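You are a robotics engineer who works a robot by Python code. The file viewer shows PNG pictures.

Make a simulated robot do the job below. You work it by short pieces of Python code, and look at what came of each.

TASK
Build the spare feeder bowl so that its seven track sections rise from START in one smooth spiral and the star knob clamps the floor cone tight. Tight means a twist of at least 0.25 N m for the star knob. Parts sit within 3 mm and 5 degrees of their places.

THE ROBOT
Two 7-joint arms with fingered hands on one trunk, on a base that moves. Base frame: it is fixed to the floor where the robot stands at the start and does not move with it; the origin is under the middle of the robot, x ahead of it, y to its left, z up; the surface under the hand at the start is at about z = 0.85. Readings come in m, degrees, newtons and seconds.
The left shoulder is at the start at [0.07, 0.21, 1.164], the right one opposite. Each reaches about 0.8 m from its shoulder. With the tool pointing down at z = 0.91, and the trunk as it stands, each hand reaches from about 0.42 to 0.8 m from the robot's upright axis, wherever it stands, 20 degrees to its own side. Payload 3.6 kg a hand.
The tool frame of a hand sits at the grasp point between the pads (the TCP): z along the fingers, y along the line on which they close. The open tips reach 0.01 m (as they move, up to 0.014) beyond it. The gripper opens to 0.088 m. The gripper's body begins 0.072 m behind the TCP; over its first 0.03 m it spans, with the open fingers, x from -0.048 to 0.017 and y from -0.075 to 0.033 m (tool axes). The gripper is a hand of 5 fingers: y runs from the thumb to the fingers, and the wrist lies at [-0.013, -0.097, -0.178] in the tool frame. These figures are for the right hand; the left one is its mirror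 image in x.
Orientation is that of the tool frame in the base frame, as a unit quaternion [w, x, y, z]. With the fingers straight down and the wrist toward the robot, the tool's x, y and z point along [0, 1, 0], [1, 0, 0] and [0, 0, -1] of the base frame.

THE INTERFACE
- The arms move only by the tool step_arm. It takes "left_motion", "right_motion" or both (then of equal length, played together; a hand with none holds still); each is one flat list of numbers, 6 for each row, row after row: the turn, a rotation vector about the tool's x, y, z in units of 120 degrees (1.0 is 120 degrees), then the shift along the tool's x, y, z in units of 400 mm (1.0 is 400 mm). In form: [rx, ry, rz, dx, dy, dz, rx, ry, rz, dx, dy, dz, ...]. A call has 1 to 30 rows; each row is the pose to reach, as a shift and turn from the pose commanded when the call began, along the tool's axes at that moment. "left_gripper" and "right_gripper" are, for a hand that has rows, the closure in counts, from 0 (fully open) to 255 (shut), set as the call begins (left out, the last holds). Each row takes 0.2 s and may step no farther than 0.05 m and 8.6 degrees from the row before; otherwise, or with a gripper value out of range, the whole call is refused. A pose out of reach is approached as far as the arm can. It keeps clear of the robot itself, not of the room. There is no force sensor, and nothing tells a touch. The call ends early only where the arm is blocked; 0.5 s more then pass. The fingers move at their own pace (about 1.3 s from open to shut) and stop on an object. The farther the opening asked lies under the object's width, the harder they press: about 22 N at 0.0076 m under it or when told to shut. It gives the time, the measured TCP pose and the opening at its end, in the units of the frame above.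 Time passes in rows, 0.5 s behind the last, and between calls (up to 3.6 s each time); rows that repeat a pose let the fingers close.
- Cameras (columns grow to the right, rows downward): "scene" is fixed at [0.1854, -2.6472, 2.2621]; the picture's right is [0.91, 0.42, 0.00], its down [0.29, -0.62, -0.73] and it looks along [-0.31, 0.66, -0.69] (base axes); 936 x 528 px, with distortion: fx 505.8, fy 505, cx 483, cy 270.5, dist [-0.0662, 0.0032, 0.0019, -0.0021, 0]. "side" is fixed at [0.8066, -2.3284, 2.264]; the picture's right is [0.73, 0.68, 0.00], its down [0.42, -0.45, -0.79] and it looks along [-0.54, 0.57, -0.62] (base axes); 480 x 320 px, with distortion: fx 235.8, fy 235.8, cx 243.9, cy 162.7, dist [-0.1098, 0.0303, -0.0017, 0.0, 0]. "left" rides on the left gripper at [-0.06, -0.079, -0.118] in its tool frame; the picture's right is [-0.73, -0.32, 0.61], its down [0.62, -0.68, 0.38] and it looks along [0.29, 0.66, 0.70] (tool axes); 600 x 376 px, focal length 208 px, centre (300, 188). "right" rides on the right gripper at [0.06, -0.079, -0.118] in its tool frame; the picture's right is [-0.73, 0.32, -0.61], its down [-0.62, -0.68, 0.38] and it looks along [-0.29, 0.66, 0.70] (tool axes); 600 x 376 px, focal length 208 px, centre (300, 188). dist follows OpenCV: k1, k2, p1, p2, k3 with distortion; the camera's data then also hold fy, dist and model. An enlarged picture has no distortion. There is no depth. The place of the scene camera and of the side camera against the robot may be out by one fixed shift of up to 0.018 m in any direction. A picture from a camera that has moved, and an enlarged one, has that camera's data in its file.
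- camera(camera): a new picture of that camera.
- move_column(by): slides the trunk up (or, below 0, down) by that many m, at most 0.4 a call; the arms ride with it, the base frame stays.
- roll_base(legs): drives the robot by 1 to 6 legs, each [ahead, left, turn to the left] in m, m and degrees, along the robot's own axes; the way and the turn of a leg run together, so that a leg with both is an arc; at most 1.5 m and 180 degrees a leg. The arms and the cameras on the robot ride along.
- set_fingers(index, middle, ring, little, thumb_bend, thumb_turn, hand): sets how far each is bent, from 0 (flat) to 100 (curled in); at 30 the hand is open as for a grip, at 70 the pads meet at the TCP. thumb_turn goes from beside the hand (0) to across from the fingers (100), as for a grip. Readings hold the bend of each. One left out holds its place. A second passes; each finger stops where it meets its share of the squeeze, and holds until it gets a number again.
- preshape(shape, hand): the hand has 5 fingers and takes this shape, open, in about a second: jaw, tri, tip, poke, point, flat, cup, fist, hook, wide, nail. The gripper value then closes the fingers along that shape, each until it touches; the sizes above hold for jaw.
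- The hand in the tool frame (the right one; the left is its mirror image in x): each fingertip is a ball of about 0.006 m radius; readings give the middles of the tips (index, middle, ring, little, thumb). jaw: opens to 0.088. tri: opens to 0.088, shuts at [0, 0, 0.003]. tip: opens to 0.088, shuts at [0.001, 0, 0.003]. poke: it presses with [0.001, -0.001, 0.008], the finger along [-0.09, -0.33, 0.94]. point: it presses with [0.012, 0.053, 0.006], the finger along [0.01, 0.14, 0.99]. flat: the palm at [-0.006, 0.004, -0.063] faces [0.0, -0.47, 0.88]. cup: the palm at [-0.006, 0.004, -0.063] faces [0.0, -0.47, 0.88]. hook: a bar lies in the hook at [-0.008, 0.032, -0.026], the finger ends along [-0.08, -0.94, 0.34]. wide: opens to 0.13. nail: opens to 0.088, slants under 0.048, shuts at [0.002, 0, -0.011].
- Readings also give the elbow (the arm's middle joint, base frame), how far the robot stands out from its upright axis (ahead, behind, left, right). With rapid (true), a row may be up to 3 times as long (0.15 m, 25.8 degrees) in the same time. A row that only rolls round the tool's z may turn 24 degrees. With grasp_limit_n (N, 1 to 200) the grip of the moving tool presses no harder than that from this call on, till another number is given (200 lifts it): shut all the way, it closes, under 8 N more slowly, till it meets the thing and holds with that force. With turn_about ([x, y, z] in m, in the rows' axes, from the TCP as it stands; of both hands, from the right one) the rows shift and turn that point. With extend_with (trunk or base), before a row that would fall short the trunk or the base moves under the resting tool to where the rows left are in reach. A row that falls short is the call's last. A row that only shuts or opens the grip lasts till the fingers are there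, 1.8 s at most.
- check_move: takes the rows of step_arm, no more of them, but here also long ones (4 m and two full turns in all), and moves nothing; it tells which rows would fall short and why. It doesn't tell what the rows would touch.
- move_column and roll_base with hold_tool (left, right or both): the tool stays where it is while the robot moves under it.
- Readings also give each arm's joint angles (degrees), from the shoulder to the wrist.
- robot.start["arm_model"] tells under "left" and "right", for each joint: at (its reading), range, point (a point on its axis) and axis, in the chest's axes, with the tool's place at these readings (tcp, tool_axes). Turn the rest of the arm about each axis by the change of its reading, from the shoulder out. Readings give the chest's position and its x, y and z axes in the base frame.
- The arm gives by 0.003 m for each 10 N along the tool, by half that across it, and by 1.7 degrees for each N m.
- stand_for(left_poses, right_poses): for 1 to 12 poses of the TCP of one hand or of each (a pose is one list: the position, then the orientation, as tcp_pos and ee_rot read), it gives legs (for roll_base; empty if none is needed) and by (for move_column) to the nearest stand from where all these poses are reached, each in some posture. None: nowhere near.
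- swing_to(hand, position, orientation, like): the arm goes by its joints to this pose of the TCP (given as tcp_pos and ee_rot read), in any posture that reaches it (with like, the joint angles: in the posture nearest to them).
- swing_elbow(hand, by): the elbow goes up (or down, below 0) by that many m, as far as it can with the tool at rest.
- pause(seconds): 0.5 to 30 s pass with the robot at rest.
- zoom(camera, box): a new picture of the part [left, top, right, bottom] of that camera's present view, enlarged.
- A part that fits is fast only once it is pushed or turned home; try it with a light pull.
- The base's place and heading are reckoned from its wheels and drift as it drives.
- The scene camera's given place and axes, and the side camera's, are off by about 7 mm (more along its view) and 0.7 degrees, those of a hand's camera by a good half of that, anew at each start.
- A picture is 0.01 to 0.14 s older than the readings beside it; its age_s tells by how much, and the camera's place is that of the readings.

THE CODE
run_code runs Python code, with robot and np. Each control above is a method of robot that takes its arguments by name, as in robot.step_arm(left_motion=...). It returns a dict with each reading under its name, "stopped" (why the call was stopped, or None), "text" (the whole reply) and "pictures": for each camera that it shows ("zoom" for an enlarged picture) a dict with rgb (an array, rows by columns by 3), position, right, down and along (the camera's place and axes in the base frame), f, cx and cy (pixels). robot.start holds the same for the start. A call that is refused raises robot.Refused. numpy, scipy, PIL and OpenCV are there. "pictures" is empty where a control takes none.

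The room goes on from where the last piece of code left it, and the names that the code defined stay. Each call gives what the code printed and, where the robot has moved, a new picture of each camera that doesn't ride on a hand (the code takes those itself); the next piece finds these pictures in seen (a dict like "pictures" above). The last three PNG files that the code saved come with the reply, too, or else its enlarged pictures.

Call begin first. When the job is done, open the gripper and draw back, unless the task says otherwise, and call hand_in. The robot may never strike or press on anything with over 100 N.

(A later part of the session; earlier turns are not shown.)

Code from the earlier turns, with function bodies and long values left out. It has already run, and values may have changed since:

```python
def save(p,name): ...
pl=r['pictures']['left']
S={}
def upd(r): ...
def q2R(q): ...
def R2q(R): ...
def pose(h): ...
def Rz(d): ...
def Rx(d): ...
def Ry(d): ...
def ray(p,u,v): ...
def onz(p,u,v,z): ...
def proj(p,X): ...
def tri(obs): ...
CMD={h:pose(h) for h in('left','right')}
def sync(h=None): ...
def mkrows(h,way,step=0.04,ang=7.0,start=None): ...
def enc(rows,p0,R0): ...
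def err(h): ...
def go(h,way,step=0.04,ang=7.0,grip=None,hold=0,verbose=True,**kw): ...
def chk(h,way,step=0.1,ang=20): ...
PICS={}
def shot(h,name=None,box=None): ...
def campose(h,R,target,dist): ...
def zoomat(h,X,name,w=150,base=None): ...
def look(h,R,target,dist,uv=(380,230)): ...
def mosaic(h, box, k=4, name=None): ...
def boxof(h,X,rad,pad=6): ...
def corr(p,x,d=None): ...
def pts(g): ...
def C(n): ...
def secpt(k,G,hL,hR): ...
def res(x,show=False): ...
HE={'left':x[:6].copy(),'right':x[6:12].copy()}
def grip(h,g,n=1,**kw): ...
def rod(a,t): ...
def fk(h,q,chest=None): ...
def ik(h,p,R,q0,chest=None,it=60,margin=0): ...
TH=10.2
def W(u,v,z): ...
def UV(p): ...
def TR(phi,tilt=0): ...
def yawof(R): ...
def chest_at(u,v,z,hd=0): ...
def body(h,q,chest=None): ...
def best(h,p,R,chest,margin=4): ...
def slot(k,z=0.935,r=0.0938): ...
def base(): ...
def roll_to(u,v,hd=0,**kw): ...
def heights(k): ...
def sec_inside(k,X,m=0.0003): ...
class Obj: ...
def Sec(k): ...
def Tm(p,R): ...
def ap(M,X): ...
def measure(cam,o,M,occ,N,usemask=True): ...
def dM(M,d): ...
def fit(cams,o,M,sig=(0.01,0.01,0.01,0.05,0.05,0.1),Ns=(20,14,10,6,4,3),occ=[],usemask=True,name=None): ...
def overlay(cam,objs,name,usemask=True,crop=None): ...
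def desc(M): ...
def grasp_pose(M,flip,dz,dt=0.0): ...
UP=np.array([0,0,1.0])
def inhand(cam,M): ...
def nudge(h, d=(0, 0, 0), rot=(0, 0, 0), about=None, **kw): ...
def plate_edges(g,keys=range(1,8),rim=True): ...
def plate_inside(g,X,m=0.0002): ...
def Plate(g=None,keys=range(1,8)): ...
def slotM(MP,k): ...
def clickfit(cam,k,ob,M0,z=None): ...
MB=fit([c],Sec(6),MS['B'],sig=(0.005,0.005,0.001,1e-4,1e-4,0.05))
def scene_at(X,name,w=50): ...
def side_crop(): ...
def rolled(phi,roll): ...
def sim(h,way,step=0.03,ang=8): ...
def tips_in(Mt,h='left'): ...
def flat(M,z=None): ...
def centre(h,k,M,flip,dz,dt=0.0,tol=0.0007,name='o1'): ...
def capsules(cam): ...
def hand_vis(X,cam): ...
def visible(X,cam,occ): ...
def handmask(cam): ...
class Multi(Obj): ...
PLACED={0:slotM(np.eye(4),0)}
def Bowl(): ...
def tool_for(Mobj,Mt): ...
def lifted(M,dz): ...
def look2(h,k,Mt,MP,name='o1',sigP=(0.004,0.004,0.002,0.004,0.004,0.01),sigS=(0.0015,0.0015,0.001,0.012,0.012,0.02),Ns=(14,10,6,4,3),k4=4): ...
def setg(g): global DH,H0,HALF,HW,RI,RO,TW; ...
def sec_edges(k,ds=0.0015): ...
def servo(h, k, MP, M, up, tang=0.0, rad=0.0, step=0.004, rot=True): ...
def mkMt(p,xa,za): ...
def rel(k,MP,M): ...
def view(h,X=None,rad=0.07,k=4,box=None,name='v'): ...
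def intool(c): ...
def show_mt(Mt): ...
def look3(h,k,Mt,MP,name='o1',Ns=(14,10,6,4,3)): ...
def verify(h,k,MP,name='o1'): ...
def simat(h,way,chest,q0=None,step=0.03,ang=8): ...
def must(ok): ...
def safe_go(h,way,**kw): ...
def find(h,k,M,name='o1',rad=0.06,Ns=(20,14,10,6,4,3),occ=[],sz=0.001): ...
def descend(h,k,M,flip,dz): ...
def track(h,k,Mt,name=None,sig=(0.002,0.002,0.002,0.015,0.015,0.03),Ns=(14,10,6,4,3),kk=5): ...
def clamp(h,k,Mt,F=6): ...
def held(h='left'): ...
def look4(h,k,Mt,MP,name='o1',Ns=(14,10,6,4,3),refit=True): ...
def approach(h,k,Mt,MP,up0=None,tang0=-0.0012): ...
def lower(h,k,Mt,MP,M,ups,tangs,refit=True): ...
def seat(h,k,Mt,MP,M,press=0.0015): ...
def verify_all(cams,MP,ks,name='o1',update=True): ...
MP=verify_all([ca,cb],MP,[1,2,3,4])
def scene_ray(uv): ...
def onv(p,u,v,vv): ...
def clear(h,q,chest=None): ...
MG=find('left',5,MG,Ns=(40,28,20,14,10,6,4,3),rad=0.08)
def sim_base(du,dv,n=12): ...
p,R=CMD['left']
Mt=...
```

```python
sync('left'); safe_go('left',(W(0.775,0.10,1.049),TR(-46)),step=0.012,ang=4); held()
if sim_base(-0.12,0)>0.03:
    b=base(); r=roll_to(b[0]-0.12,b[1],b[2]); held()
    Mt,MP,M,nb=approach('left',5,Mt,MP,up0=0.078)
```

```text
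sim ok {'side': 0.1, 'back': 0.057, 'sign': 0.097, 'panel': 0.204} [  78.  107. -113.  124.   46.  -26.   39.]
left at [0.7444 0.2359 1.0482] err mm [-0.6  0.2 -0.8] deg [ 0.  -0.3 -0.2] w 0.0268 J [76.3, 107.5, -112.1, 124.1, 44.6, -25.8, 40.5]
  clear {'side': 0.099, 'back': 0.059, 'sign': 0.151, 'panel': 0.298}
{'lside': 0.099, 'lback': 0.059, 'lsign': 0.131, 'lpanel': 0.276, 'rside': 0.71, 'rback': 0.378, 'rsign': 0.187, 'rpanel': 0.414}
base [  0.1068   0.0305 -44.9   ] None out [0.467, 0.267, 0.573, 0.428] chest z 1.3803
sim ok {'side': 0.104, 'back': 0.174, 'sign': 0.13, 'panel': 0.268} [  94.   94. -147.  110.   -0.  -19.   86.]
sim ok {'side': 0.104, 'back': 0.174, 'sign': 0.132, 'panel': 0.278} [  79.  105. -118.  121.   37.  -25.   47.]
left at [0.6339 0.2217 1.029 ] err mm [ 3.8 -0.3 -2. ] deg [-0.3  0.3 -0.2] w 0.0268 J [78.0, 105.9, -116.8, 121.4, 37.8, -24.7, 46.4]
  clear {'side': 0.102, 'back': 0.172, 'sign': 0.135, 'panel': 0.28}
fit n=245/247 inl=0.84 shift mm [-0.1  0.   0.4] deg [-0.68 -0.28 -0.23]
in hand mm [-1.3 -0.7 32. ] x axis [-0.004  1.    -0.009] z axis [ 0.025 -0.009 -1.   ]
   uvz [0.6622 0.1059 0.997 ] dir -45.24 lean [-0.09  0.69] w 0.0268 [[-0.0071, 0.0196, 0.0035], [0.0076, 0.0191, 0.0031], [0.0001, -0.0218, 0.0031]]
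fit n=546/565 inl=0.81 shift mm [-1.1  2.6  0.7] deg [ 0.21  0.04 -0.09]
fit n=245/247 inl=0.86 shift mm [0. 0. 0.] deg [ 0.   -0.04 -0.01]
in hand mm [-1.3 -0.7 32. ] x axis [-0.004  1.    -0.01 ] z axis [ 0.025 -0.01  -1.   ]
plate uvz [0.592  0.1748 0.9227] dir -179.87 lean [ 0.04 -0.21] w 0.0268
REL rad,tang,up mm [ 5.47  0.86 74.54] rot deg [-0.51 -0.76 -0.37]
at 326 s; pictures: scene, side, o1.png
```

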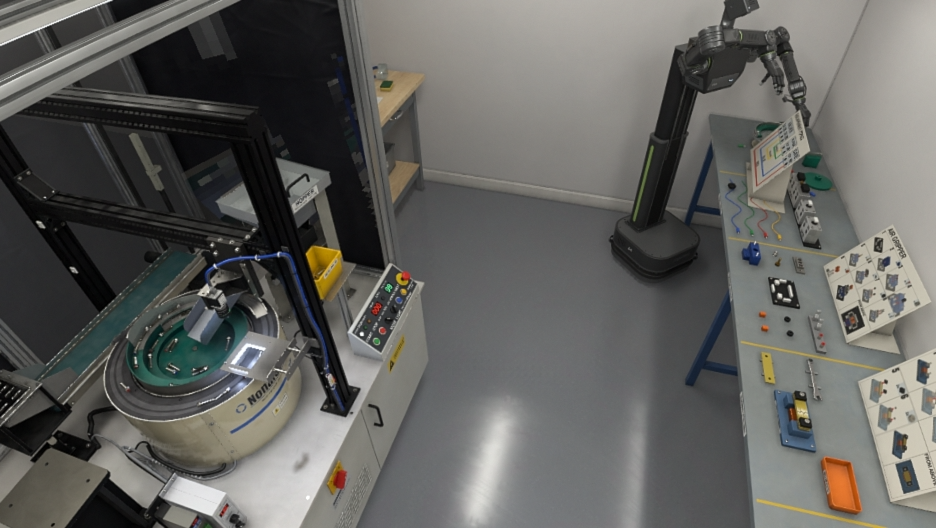

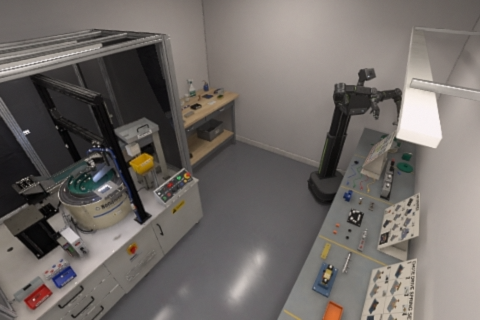

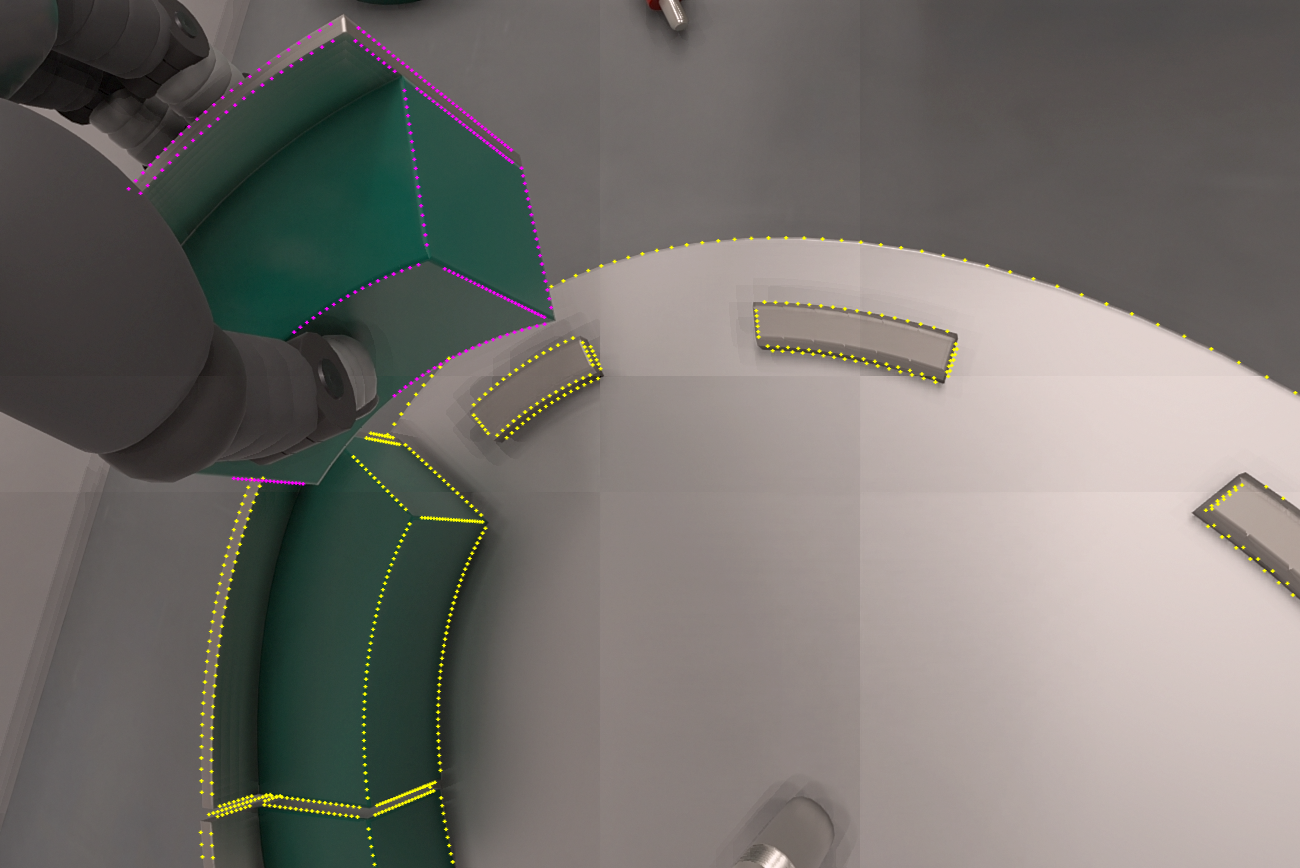

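```python
Mt,MP,M=lower('left',5,Mt,MP,M,[0.060,0.035,0.016,0.0085,0.0072,0.003],[-0.0025,-0.002,-0.0015,-0.0006,-0.0003,-0.0002])
```

```text
left at [0.6282 0.2236 1.0144] err mm [ 4.3  1.7 -2. ] deg [ 0.   0.2 -0.1] w 0.0267 J [80.0, 104.7, -121.2, 121.3, 31.3, -25.5, 52.2]
fit n=497/513 inl=0.80 shift mm [ 1.4  1.1 -0.6] deg [0.13 0.06 0.03]
fit n=247/248 inl=0.87 shift mm [ 0.4  0.1 -0.8] deg [0.33 0.36 0.15]
in hand mm [-0.9 -0.5 32.8] x axis [-0.001  1.    -0.001] z axis [ 0.025 -0.001 -1.   ]
plate uvz [0.5934 0.1759 0.9221] dir -179.84 lean [ 0.1  -0.34] w 0.0267
REL rad,tang,up mm [-0.89 -1.76 60.  ] rot deg [0.25 0.45 0.27]
left at [0.6283 0.2223 0.9908] err mm [ 4.   0.7 -0.6] deg [0.  0.1 0. ] w 0.0268 J [80.8, 100.8, -127.0, 117.7, 19.6, -22.6, 64.3]
fit n=446/460 inl=0.80 shift mm [0.3 0.3 1.2] deg [0.08 0.05 0.11]
fit n=247/248 inl=0.85 shift mm [ 0.1  0.  -0.1] deg [ 0.11 -0.01  0.09]
in hand mm [-0.9 -0.5 32.9] x axis [ 0.  1. -0.] z axis [ 0.024 -0.    -1.   ]
plate uvz [0.5937 0.1762 0.9233] dir -179.73 lean [ 0.15 -0.42] w 0.0268
REL rad,tang,up mm [ 0.32 -3.51 35.28] rot deg [ 0.05 -0.08  0.09]
left at [0.6297 0.2237 0.9723] err mm [4.6 0.1 0.1] deg [0.  0.2 0.3] w 0.0271 J [83.4, 97.4, -133.7, 114.2, 8.7, -20.8, 76.0]
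fit n=386/401 inl=0.85 shift mm [ 0.  -0.9  1.1] deg [-0.06  0.11 -0.06]
fit n=241/248 inl=0.88 shift mm [-0.3  0.3  1.1] deg [ 0.34 -0.46 -0.37]
in hand mm [-0.9 -0.8 31.8] x axis [-0.006  1.    -0.002] z axis [ 0.014 -0.002 -1.   ]
plate uvz [0.5937 0.1753 0.9245] dir -179.79 lean [ 0.26 -0.36] w 0.0271
REL rad,tang,up mm [-0.28 -1.02 16.75] rot deg [ 0.7  -0.05 -0.06]
left at [0.6281 0.225  0.9641] err mm [2.3 0.9 0.2] deg [-0.1 -0.1  0.1] w 0.0271 J [84.0, 95.6, -136.6, 112.1, 2.1, -19.2, 83.7]
fit n=373/391 inl=0.85 shift mm [-1.1  0.6 -0.9] deg [ 0.03 -0.02  0.1 ]
fit n=242/247 inl=0.89 shift mm [ 0.1 -0.  -0. ] deg [ 0.07 -0.09 -0.1 ]
in hand mm [-0.8 -0.8 31.8] x axis [-0.008  1.    -0.002] z axis [ 0.012 -0.002 -1.   ]
plate uvz [0.5926 0.1759 0.9236] dir -179.69 lean [ 0.25 -0.39] w 0.0271
REL rad,tang,up mm [-0.83 -0.97  9.43] rot deg [ 0.11 -0.37 -0.42]
left at [0.6292 0.2255 0.9612] err mm [ 2.3  1.3 -0.5] deg [-0.1  0.1  0.1] w 0.0271 J [84.3, 95.0, -137.2, 111.6, 1.1, -19.1, 85.0]
fit n=341/360 inl=0.84 shift mm [ 0.5  1.  -0.9] deg [ 0.03  0.05 -0.03]
fit n=246/247 inl=0.89 shift mm [-0.1  0.3  0.2] deg [ 0.44 -0.34  0.08]
in hand mm [-0.6 -1.1 31.6] x axis [-0.006  1.    -0.001] z axis [ 0.002 -0.001 -1.   ]
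plate uvz [0.5931 0.1769 0.9227] dir -179.72 lean [ 0.3  -0.42] w 0.0271
REL rad,tang,up mm [-0.23 -0.79  7.73] rot deg [ 0.63 -0.21 -0.31]
left at [0.6306 0.2245 0.9557] err mm [ 3.2 -0.1 -1.2] deg [-0.   0.2  0.1] w 0.027 J [85.0, 93.8, -139.1, 110.6, -2.5, -19.0, 89.2]
fit n=234/258 inl=0.84 shift mm [ 0.1 -1.4  0.6] deg [-0.   -0.03  0.09]
fit n=247/247 inl=0.86 shift mm [ 0.   0.1 -0.2] deg [ 0.26  0.2  -0.18]
in hand mm [-0.6 -1.1 31.8] x axis [-0.01   1.     0.005] z axis [ 0.001  0.005 -1.   ]
plate uvz [0.5931 0.1755 0.9233] dir -179.62 lean [ 0.27 -0.42] w 0.027
REL rad,tang,up mm [0.39 0.01 1.34] rot deg [ 0.61  0.29 -0.59]
at 334 s; pictures: scene, side, o1.png
```

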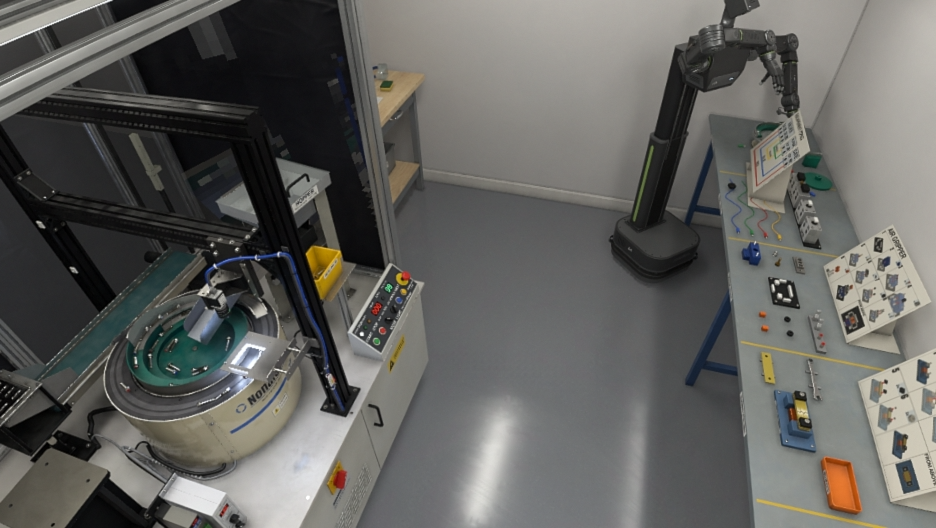

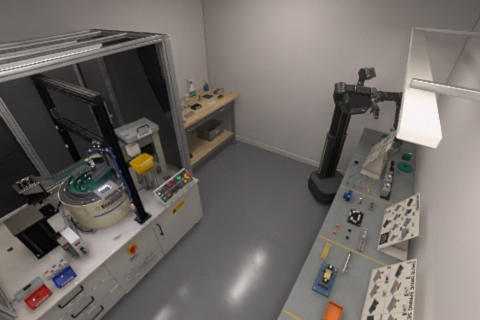

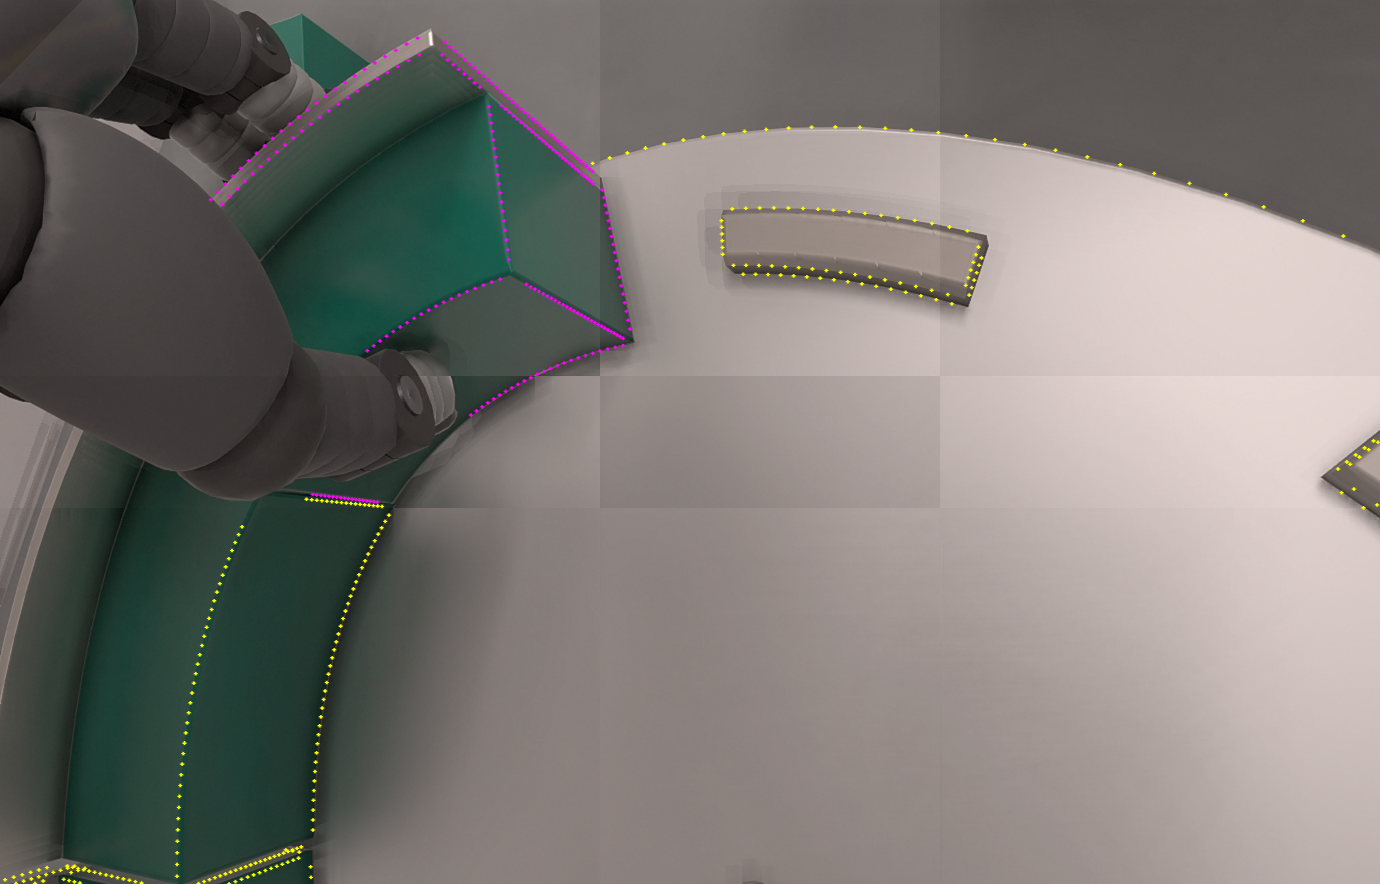

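```python
MP=seat('left',5,Mt,flat(MP,MP[2,3]),M,press=0.002)
PLACED[5]=slotM(np.eye(4),5)
rows_=[]
for p,uv in((corr(PICS['d1'],HE['left']),(60,0)),(corr(PICS['d1'],HE['left']),(240,102)),(C('n2'),(0,46)),(C('n2'),(172,230)),(corr(pl,HE['left']),(190,293)),(corr(pl,HE['left']),(228,294)),(corr(PICS['d3'],HE['left']),(214,375)),(corr(PICS['d3'],HE['left']),(248,353))):
    o,d=ray(p,*uv); o=UV(o)[:2]; d=UV(d)[:2]; d/=np.linalg.norm(d); n=np.array([-d[1],d[0]]); rows_.append([*n,n@o]); print(o,d)
A_=np.array(rows_); x_=np.linalg.lstsq(A_[:,:2],A_[:,2],rcond=None)[0]; print('room corner',x_,A_[:,:2]@x_-A_[:,2])
```

```text
left at [0.6298 0.224  0.9541] err mm [ 2.4 -0.6 -0.3] deg [-0.2  0.   0.2] w 0.027 J [85.2, 93.3, -139.7, 110.3, -4.0, -19.0, 91.0]
fit n=259/271 inl=0.85 shift mm [-0.  -0.3 -0.8] deg [ 0.09  0.15 -0.13]
fit n=245/246 inl=0.88 shift mm [-0.  -0.1  0.5] deg [-0.69 -0.13 -0.03]
in hand mm [-0.6 -1.1 31.3] x axis [-0.01   1.    -0.005] z axis [ 0.008 -0.005 -1.   ]
plate uvz [0.5931 0.1752 0.9226] dir -179.75 lean [ 0.15 -0.09] w 0.027
REL rad,tang,up mm [-0.01 -0.52  0.52] rot deg [ 0.36 -0.23 -0.34]
115 w 0.0487 [48.0, 48.0, 95.0, 97.0, 47.0, 100.0] [[-0.0074, 0.0304, 0.0032], [0.0067, 0.0296, 0.0024], [0.0208, -0.0062, -0.0459], [0.0295, -0.007, -0.0517], [-0.0001, -0.0316, 0.0033]] None
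left at [0.6302 0.2258 0.9979] err mm [ 2.8  1.2 -1.5] deg [-0.2  0.   0.2] w 0.0486 J [75.4, 100.0, -122.7, 116.4, 18.0, -20.3, 67.2]
left at [0.6293 0.2242 1.0223] err mm [ 1.9 -0.4 -2.1] deg [-0.2  0.   0.2] w 0.0486 J [71.0, 103.3, -114.6, 119.8, 28.1, -21.9, 57.6]
[0.5754 0.3604] [0.8758 0.4828]
[0.5754 0.3604] [0.8795 0.4759]
[0.5027 0.3328] [0.8835 0.4685]
[0.5027 0.3328] [0.884  0.4674]
[0.5497 0.0555] [0.5894 0.8078]
[0.5497 0.0555] [0.5887 0.8083]
[0.6325 0.1895] [0.5994 0.8005]
[0.6325 0.1895] [0.6107 0.7919]
room corner [0.9022 0.5417] [ 0.001   0.0039 -0.0026 -0.0021  0.0018  0.0013 -0.0048  0.0015]
at 339 s; pictures: scene, side, o1.png
```

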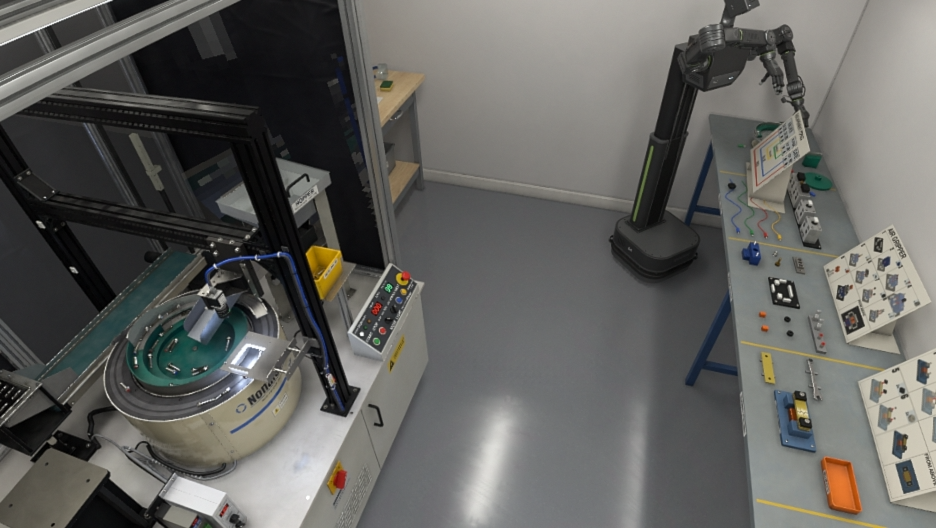

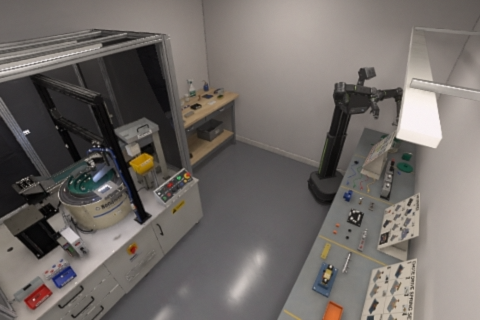

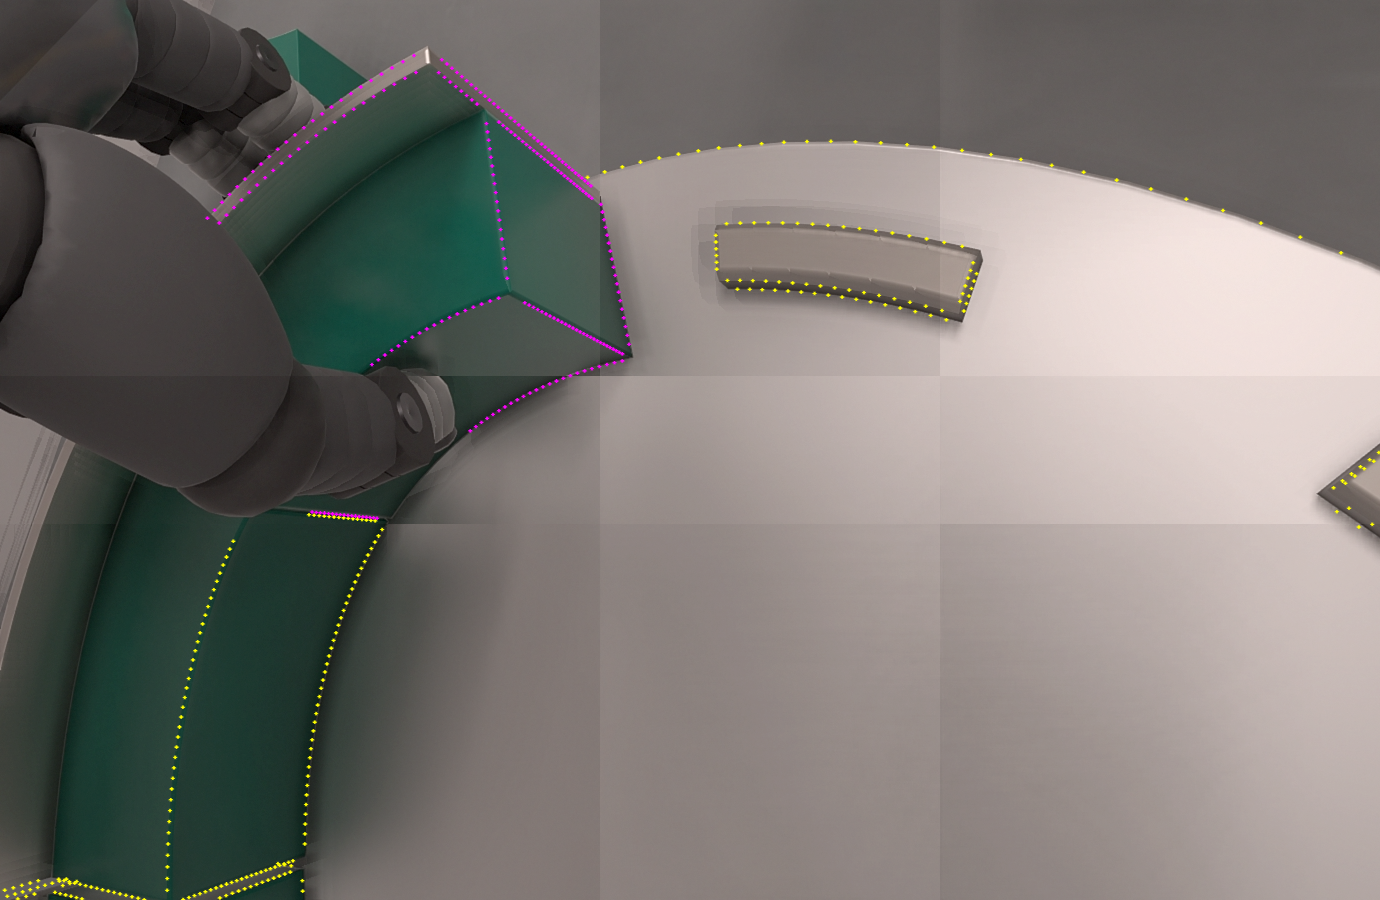

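```python
sync('left'); safe_go('left',(W(0.58,0.20,1.08),TR(-30)))
ca=view('left',MP[:3,3],0.12)
MP=verify_all([ca],MP,[1,2,3,4,5],update=False)
safe_go('left',[(W(0.62,0.14,1.2),TR(-50)),(W(0.64,0.10,1.28),TR(-60))])
b=base()
if sim_base(0,-0.085-b[1])>0.03:
    r=roll_to(b[0],-0.085,0)
    for h in('left','right'): print(h,UV(pose(h)[0]),yawof(pose(h)[1]),clear(h,S[h+'_joint angles']))
ROLL=0
def grasp_pose(M,flip,dz,dt=0.0):
    psi=np.degrees(np.arctan2(M[1,0],M[0,0]))-TH; R=TR(psi+flip)@Ry(ROLL)
    return ap(M,np.array([0.0013,dt,dz-0.003]))-0.003*R[:,2],R
ROLL=28; pg,Rg=grasp_pose(MB,0,0.038); Mt_=np.linalg.inv(Tm(pg,Rg))@MB
for ub,zc in[(0.2,1.33),(0.16,1.33),(0.2,1.38)]:
    ch=chest_at(ub,-0.085,zc); q0,ok=ik('left',W(0.6,0.3,1.1),TR(-30),[80,70,-100,110,90,-40,0],ch)
    simat('left',[(pg+0.12*UP,Rg),(pg,Rg),(pg+0.15*UP,Rg),tool_for(lifted(slotM(MP,6),0.085),Mt_),tool_for(slotM(MP,6),Mt_)],ch,q0)
```

```text
sim ok {'side': 0.061, 'back': 0.189, 'sign': 0.15, 'panel': 0.3} [  68.  131. -115.  137.   25.  -24.   61.]
left at [0.5372 0.2985 1.0807] err mm [ 1.8 -1.   0.7] deg [ 0.2 -0.  -0.3] w 0.0486 J [63.5, 131.6, -111.2, 138.7, 23.2, -22.1, 64.4]
  clear {'side': 0.065, 'back': 0.251, 'sign': 0.216, 'panel': 0.388}
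fit n=1606/1615 inl=0.83 shift mm [-1.5  0.5 -0.1] deg [ 0.27 -0.23  0.07]
fit n=416/418 inl=0.89 shift mm [ 0.1  0.1 -0.3] deg [0.07 0.05 0.1 ]
1 fit n=233/238 inl=0.91 s REL rad,tang,up mm [-0.03  0.72 -0.26] rot deg [ 0.23  0.31 -0.21]
2 fit n=193/196 inl=0.95 s REL rad,tang,up mm [-0.39  0.7   0.82] rot deg [-0.09  0.02 -0.2 ]
3 fit n=96/99 inl=1.00 shi REL rad,tang,up mm [ 0.25  0.27 -0.07] rot deg [-0.08 -0.13  0.2 ]
4 fit n=293/293 inl=0.95 s REL rad,tang,up mm [-0.32 -0.62  0.45] rot deg [-0.04  0.02  0.24]
5 fit n=366/366 inl=0.99 s REL rad,tang,up mm [ 0.21 -0.5   0.16] rot deg [-0.08  0.35  0.06]
uvz [0.5916 0.1757 0.9214] dir -179.58 lean [-0.18 -0.35]
sim ok {'side': 0.076, 'back': 0.195, 'sign': 0.151, 'panel': 0.377} [ 20. 147. -48. 129.  -9.  24. 121.]
left at [0.6123 0.2102 1.2815] err mm [ 0.1 -1.6  1.5] deg [ 0.4  0.2 -0.2] w 0.0486 J [20.9, 147.5, -47.9, 128.7, -9.6, 24.7, 121.9]
  clear {'side': 0.182, 'back': 0.198, 'sign': 0.157, 'panel': 0.407}
{'lside': 0.182, 'lback': 0.198, 'lsign': 0.107, 'lpanel': 0.344, 'rside': 0.71, 'rback': 0.499, 'rsign': 0.253, 'rpanel': 0.469}
base [ 0.1075 -0.0871  0.    ] None out [0.47, 0.267, 0.519, 0.425] chest z 1.3816
left [0.4338 0.3405 1.2813] -15.144256497760466 {'side': 0.112, 'back': 0.402, 'sign': 0.403, 'panel': 0.629}
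right [ 0.5137 -0.1439  1.3667] 0.18863225936885897 {'side': 0.594, 'back': 0.325, 'sign': 0.18, 'panel': 0.406}
ok {'side': 0.038, 'back': 0.158, 'sign': 0.078, 'panel': 0.235} [79, 85, -107, 86, 128, -22, -90] [46, 71, -88, 68, 163, -18, -129] [81, 88, -104, 89, 120, -27, -82] [77, 75, -105, 135, 58, -29, -28] [64, 69, -106, 125, 39, -20, -20]
ok {'side': 0.038, 'back': 0.158, 'sign': 0.078, 'panel': 0.235} [73, 78, -99, 78, 128, -25, -90] [48, 64, -85, 58, 154, -23, -121] [80, 80, -103, 80, 123, -28, -84] [82, 70, -107, 127, 67, -27, -35] [69, 64, -109, 118, 52, -18, -29]
ok {'side': 0.038, 'back': 0.158, 'sign': 0.078, 'panel': 0.235} [65, 80, -101, 80, 145, -18, -107] [35, 63, -75, 56, 163, -22, -135] [66, 83, -96, 84, 132, -21, -95] [63, 72, -100, 130, 49, -25, -27] [51, 65, -99, 117, 34, -17, -21]
at 345 s; pictures: scene, side, o1.png, o1raw.png
```

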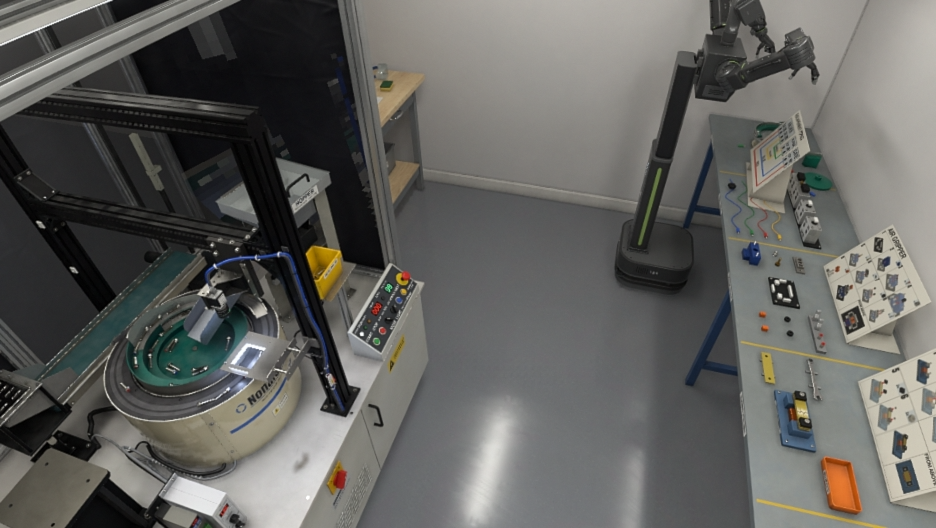

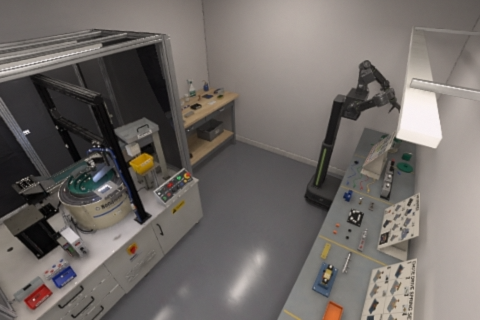

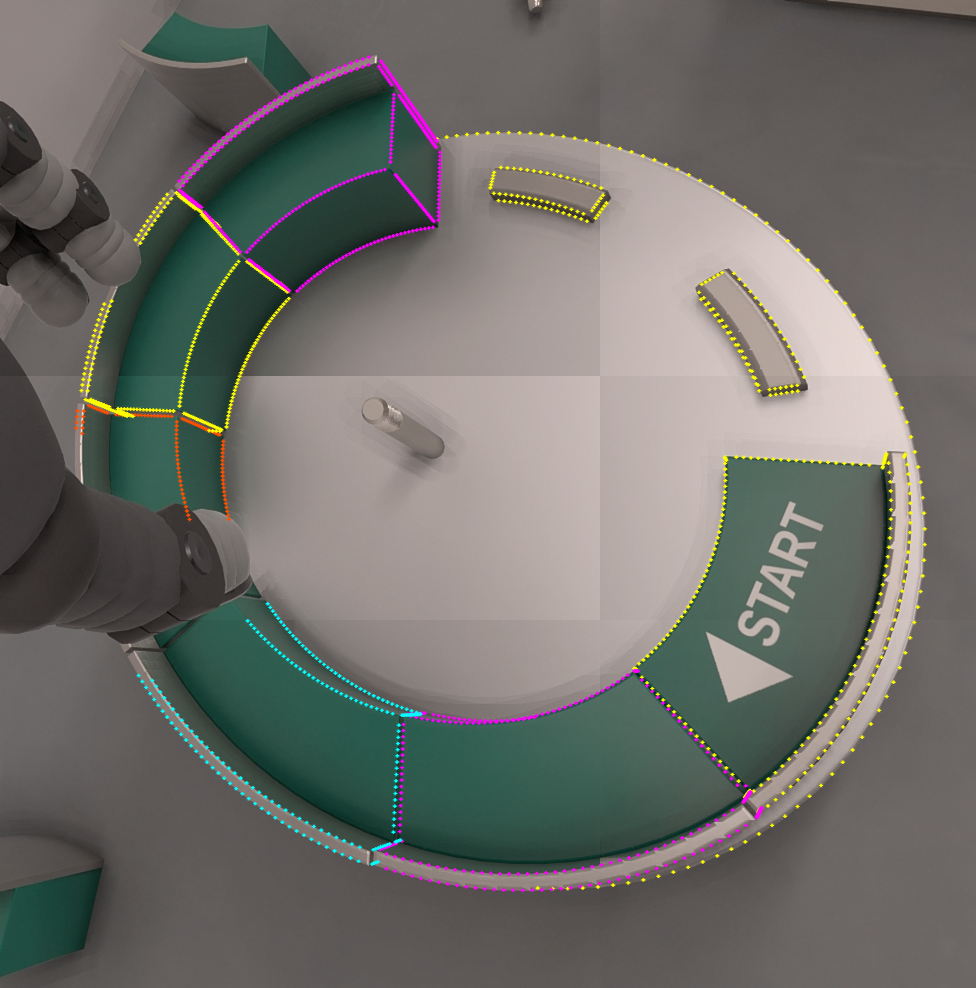

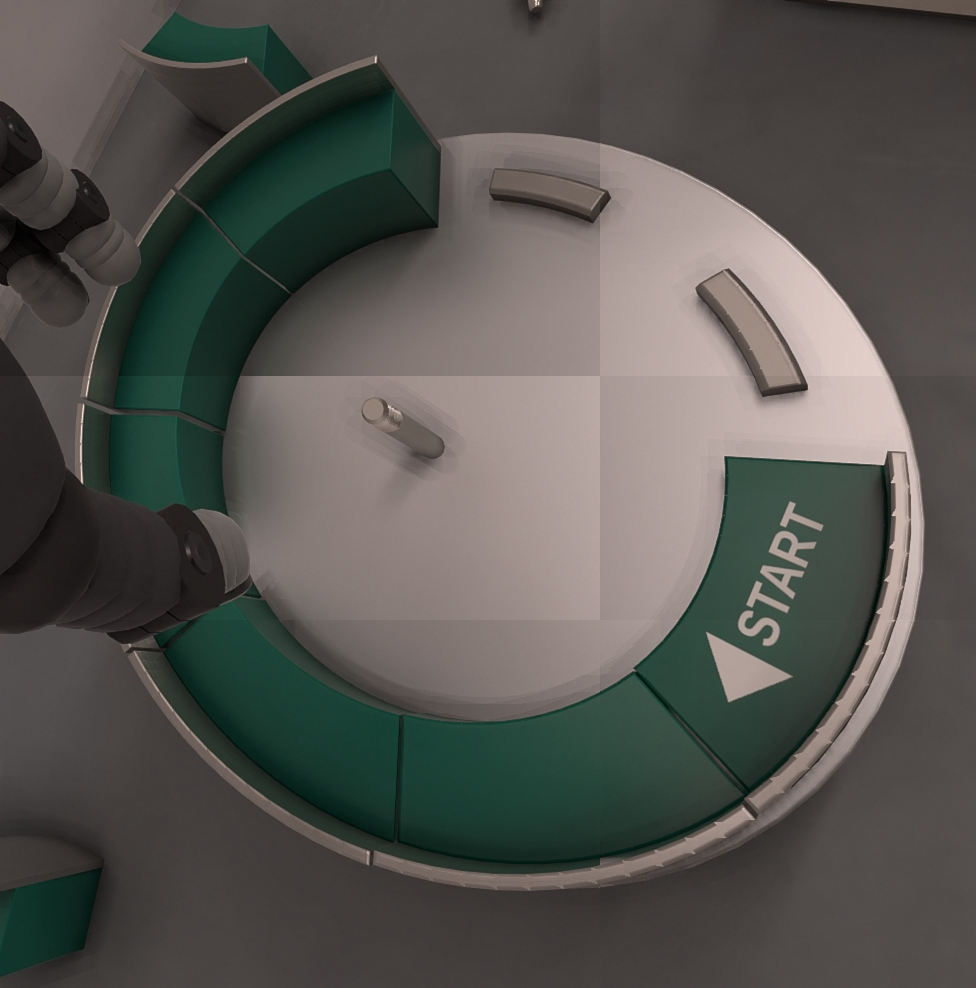

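```python
def sim_swing(h,p,R,like):
    q1,ok=ik(h,p,R,like); q0=np.array(S[h+'_joint angles']); w={}; P=[]
    for t in np.linspace(0,1,25):
        q=q0+(q1-q0)*t; P.append(UV(fk(h,q)[0]))
        for k,v in clear(h,q).items(): w[k]=min(w.get(k,9),v)
    P=np.array(P); print(ok,q1.round(0),w,'tcp box',P.min(0).round(3),P.max(0).round(3)); return q1,min(w.values())
def swing(h,p,R,like):
    q1,w=sim_swing(h,p,R,like)
    if w<0.03: raise RuntimeError('tight')
    r=upd(robot.swing_to(hand=h,position=[float(x) for x in p],orientation=R2q(R),like=[float(x) for x in q1])); sync(h); print(r['stopped'],UV(pose(h)[0]),S[h+'_joint angles'],clear(h,S[h+'_joint angles']))
for tgt in[(W(0.58,0.27,1.2),TR(-15)),(W(0.56,0.22,1.25),TR(-15)),(W(0.6,0.2,1.2),TR(-15))]:
    sim_swing('left',*tgt,[90,70,-105,110,80,-50,20])
sim('left',(W(0.60,0.25,1.12),TR(-15)))
```

```text
True [  99.   86. -100.  117.   78.  -53.   20.] {'side': 0.056, 'back': 0.253, 'sign': 0.298, 'panel': 0.505} tcp box [0.431 0.27  1.198] [0.583 0.413 1.297]
True [105.  84. -97. 125.  79. -63.  30.] {'side': 0.056, 'back': 0.268, 'sign': 0.256, 'panel': 0.489} tcp box [0.431 0.22  1.245] [0.578 0.386 1.303]
True [  99.   75. -100.  119.   70.  -55.   35.] {'side': 0.056, 'back': 0.232, 'sign': 0.23, 'panel': 0.443} tcp box [0.431 0.2   1.198] [0.607 0.379 1.288]
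sim ok {'side': 0.122, 'back': 0.233, 'sign': 0.249, 'panel': 0.454} [-41. 138.  -3. 113.  -5.  -7. 131.]
at 345 s; pictures: none, as the robot has not moved
```

```python
swing('left',W(0.6,0.2,1.2),TR(-15),[90,70,-105,110,80,-50,20])
r=roll_to(0.19,-0.085,0)
r=upd(robot.move_column(by=-0.045)); sync()
grip('left',100)
safe_go('left',(pg+W(-0.01,-0.03,0.15),Rg))
MB=find('left',6,MB,Ns=(40,28,20,14,10,6,4,3),rad=0.08); shot('left','s1')
pg,Rg=grasp_pose(MB,0,0.038); sim('left',[(pg+0.06*UP,Rg),(pg,Rg)]); r=chk('left',[(pg+0.06*UP,Rg),(pg,Rg)])
```

```text
True [  99.   75. -100.  119.   70.  -55.   35.] {'side': 0.056, 'back': 0.232, 'sign': 0.23, 'panel': 0.443} tcp box [0.431 0.2   1.198] [0.607 0.379 1.288]
None [0.5988 0.2    1.1993] [89.8, 76.4, -91.2, 120.4, 68.9, -57.0, 35.0] {'side': 0.074, 'back': 0.236, 'sign': 0.228, 'panel': 0.443}
base [ 0.1881 -0.0807  0.1   ] None out [0.551, 0.267, 0.569, 0.426] chest z 1.3809
100 w 0.054 [46.0, 46.0, 95.0, 97.0, 46.0, 99.0] [[-0.0078, 0.033, 0.0032], [0.0072, 0.0325, 0.0036], [0.0208, -0.0062, -0.0459], [0.0295, -0.007, -0.0517], [0.0001, -0.0327, 0.0033]] None
sim ok {'side': 0.056, 'back': 0.152, 'sign': 0.217, 'panel': 0.438} [  78.   87. -102.   95.  108.  -23.  -69.]
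left at [0.605  0.5062 1.0407] err mm [0.6 0.9 0.3] deg [-0.  -0.  -0.1] w 0.054 J [74.6, 87.4, -98.3, 95.7, 107.3, -23.1, -68.7]
  clear {'side': 0.056, 'back': 0.17, 'sign': 0.396, 'panel': 0.545}
fit n=366/369 inl=0.89 shift mm [1.1 0.5 0.9] deg [0.06 0.04 0.13]
uvz [0.6958 0.4227 0.8524] dir -51.91 lean [ 0.04 -0.06]
sim ok {'side': 0.038, 'back': 0.157, 'sign': 0.375, 'panel': 0.548} [  44.   68.  -83.   65.  157.  -19. -125.]
every row is in reach
left fingertips at the last pose, as now bent (base frame): [[0.631, 0.512, 0.884], [0.639, 0.521, 0.89], [0.603, 0.539, 0.94], [0.605, 0.544, 0.95], [0.586, 0.561, 0.887]]
at 354 s; pictures: scene, side, o1.png, s1.png
```

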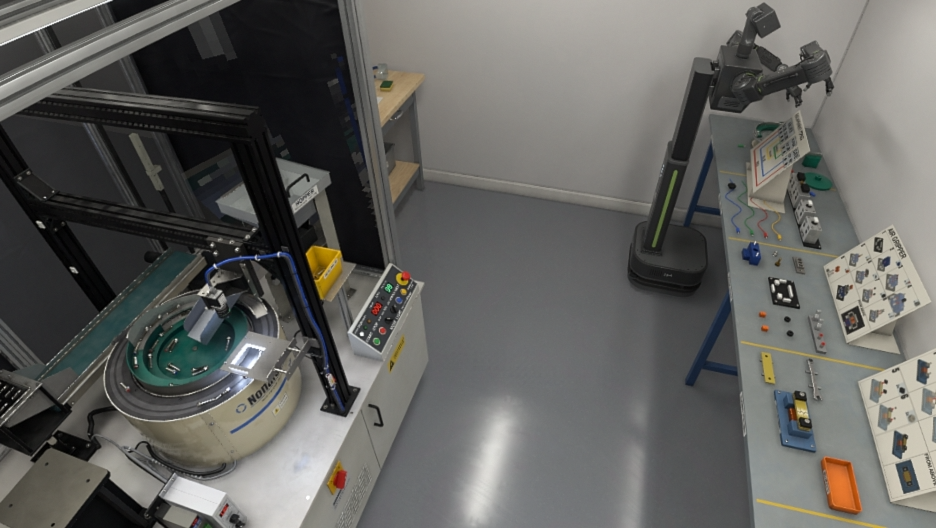

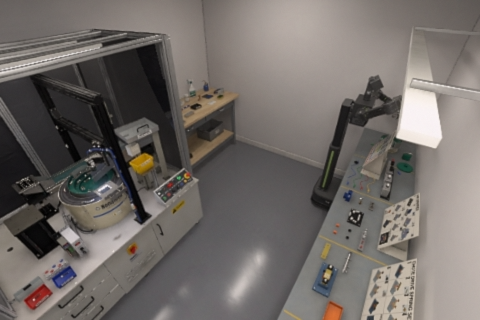

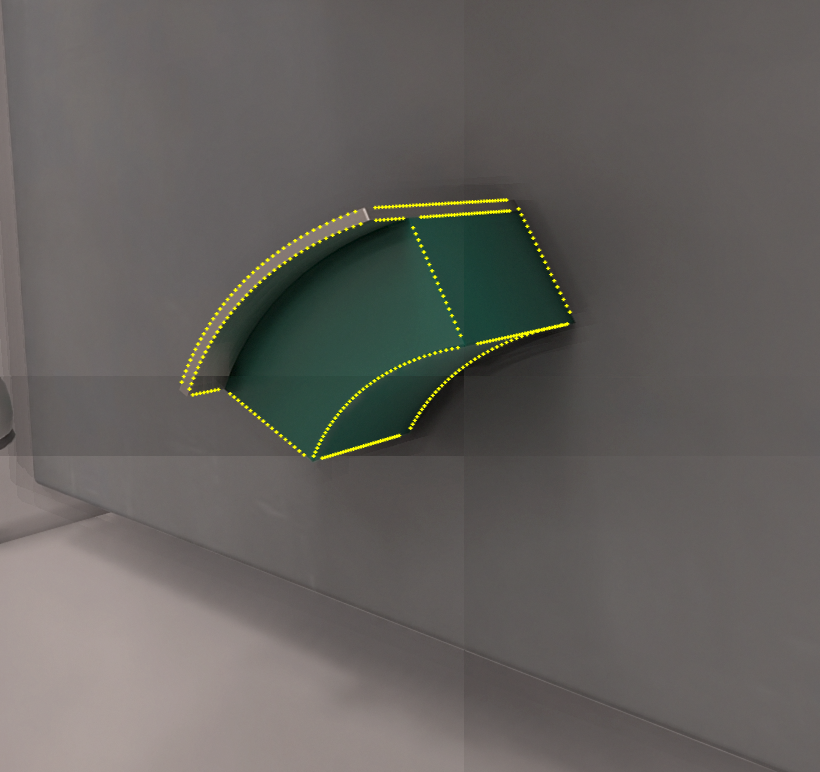

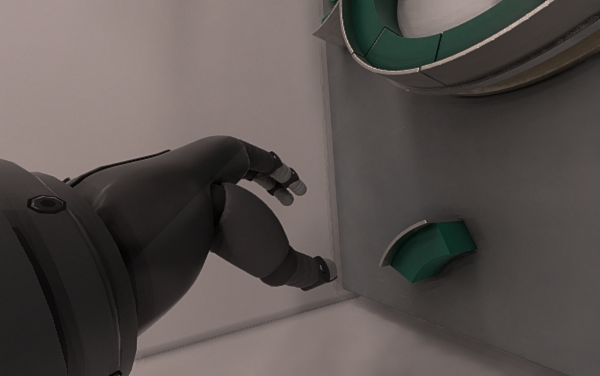

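```python
Mt=descend('left',6,MB,0,0.040); print(clear('left',S['left_joint angles']))
Mt=clamp('left',6,Mt,7); held()
```

```text
sim ok {'side': 0.038, 'back': 0.157, 'sign': 0.391, 'panel': 0.549} [  55.   75.  -91.   74.  147.  -18. -111.]
left at [0.6072 0.5363 0.9372] err mm [-2.8 -1.  -2.2] deg [-0.2 -0.   0.2] w 0.054 J [52.1, 75.8, -88.2, 75.2, 145.1, -17.9, -110.1]
  clear {'side': 0.038, 'back': 0.16, 'sign': 0.393, 'panel': 0.562}
fit n=357/363 inl=0.89 shift mm [-1.6 -1.1 -0.4] deg [ 0.09  0.05 -0.19]
uvz [0.6942 0.4216 0.8511] dir -52.09 lean [ 0.05 -0.09]
left at [0.6092 0.5361 0.8928] err mm [-2.2 -0.8 -1.1] deg [-0.3  0.   0.1] w 0.054 J [36.5, 68.7, -71.5, 65.9, 144.7, -20.7, -116.5]
fit n=238/241 inl=0.93 shift mm [-0.4 -0.1  0.9] deg [ 0.01 -0.03  0.47]
uvz [0.6938 0.4215 0.8524] dir -51.62 lean [-0.03 -0.01]
  off mm [-1.  -0.1 -0.8] yaw 0.62
in hand mm [-18.4  -2.   36. ] x axis [0.008 1.    0.008] z axis [ 0.466  0.003 -0.885]
{'side': 0.037, 'back': 0.159, 'sign': 0.377, 'panel': 0.563}
140 w 0.0395 [52.0, 52.0, 95.0, 96.0, 52.0, 100.0] [[-0.0074, 0.0255, 0.0037], [0.0067, 0.0258, 0.0031], [0.0208, -0.0062, -0.0459], [0.0295, -0.007, -0.0517], [0.0001, -0.0258, 0.0022]] None
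255 w 0.0282 [58.0, 58.0, 98.0, 99.0, 57.0, 100.0] [[-0.0071, 0.0197, 0.0033], [0.0064, 0.0197, 0.0036], [0.0203, -0.0054, -0.0508], [0.0302, -0.0064, -0.0563], [0.0, -0.0227, 0.0028]] None
fit n=249/254 inl=0.98 shift mm [ 0.5 -0.8 -0.1] deg [ 0.1   0.14 -0.17]
in hand mm [-18.5  -1.   36. ] x axis [0.004 1.    0.009] z axis [ 0.466  0.006 -0.885]
   uvz [0.6944 0.4208 0.8522] dir -51.76 lean [ 0.14 -0.22] w 0.0282 [[-0.0071, 0.0197, 0.0033], [0.0064, 0.0197, 0.0036], [0.0, -0.0227, 0.0028]]
  tip 0 r 113.2 ang -2.7 z 34.4
  tip 1 r 113.3 ang 3.4 z 40.4
  tip 2 r 89.1 ang -5.0 z 98.9
  tip 4 r 70.7 ang 0.9 z 37.9
left at [0.6094 0.5363 0.8953] err mm [-2.  -0.6 -3.6] deg [-0.3  0.   0.1] w 0.0282 J [37.1, 69.4, -72.0, 67.1, 143.8, -20.3, -115.2]
fit n=249/254 inl=0.95 shift mm [-0.1 -0.5 -0.7] deg [-0.6  -0.17  0.53]
in hand mm [-19.2  -0.7  36.4] x axis [0.017 1.    0.005] z axis [ 0.47  -0.004 -0.883]
   uvz [0.6945 0.4205 0.8544] dir -51.26 lean [-0.06  0.49] w 0.0282 [[-0.0071, 0.0197, 0.0033], [0.0064, 0.0197, 0.0036], [-0.0006, -0.0221, 0.0032]]
at 365 s; pictures: scene, side, o1.png, o2.png
```

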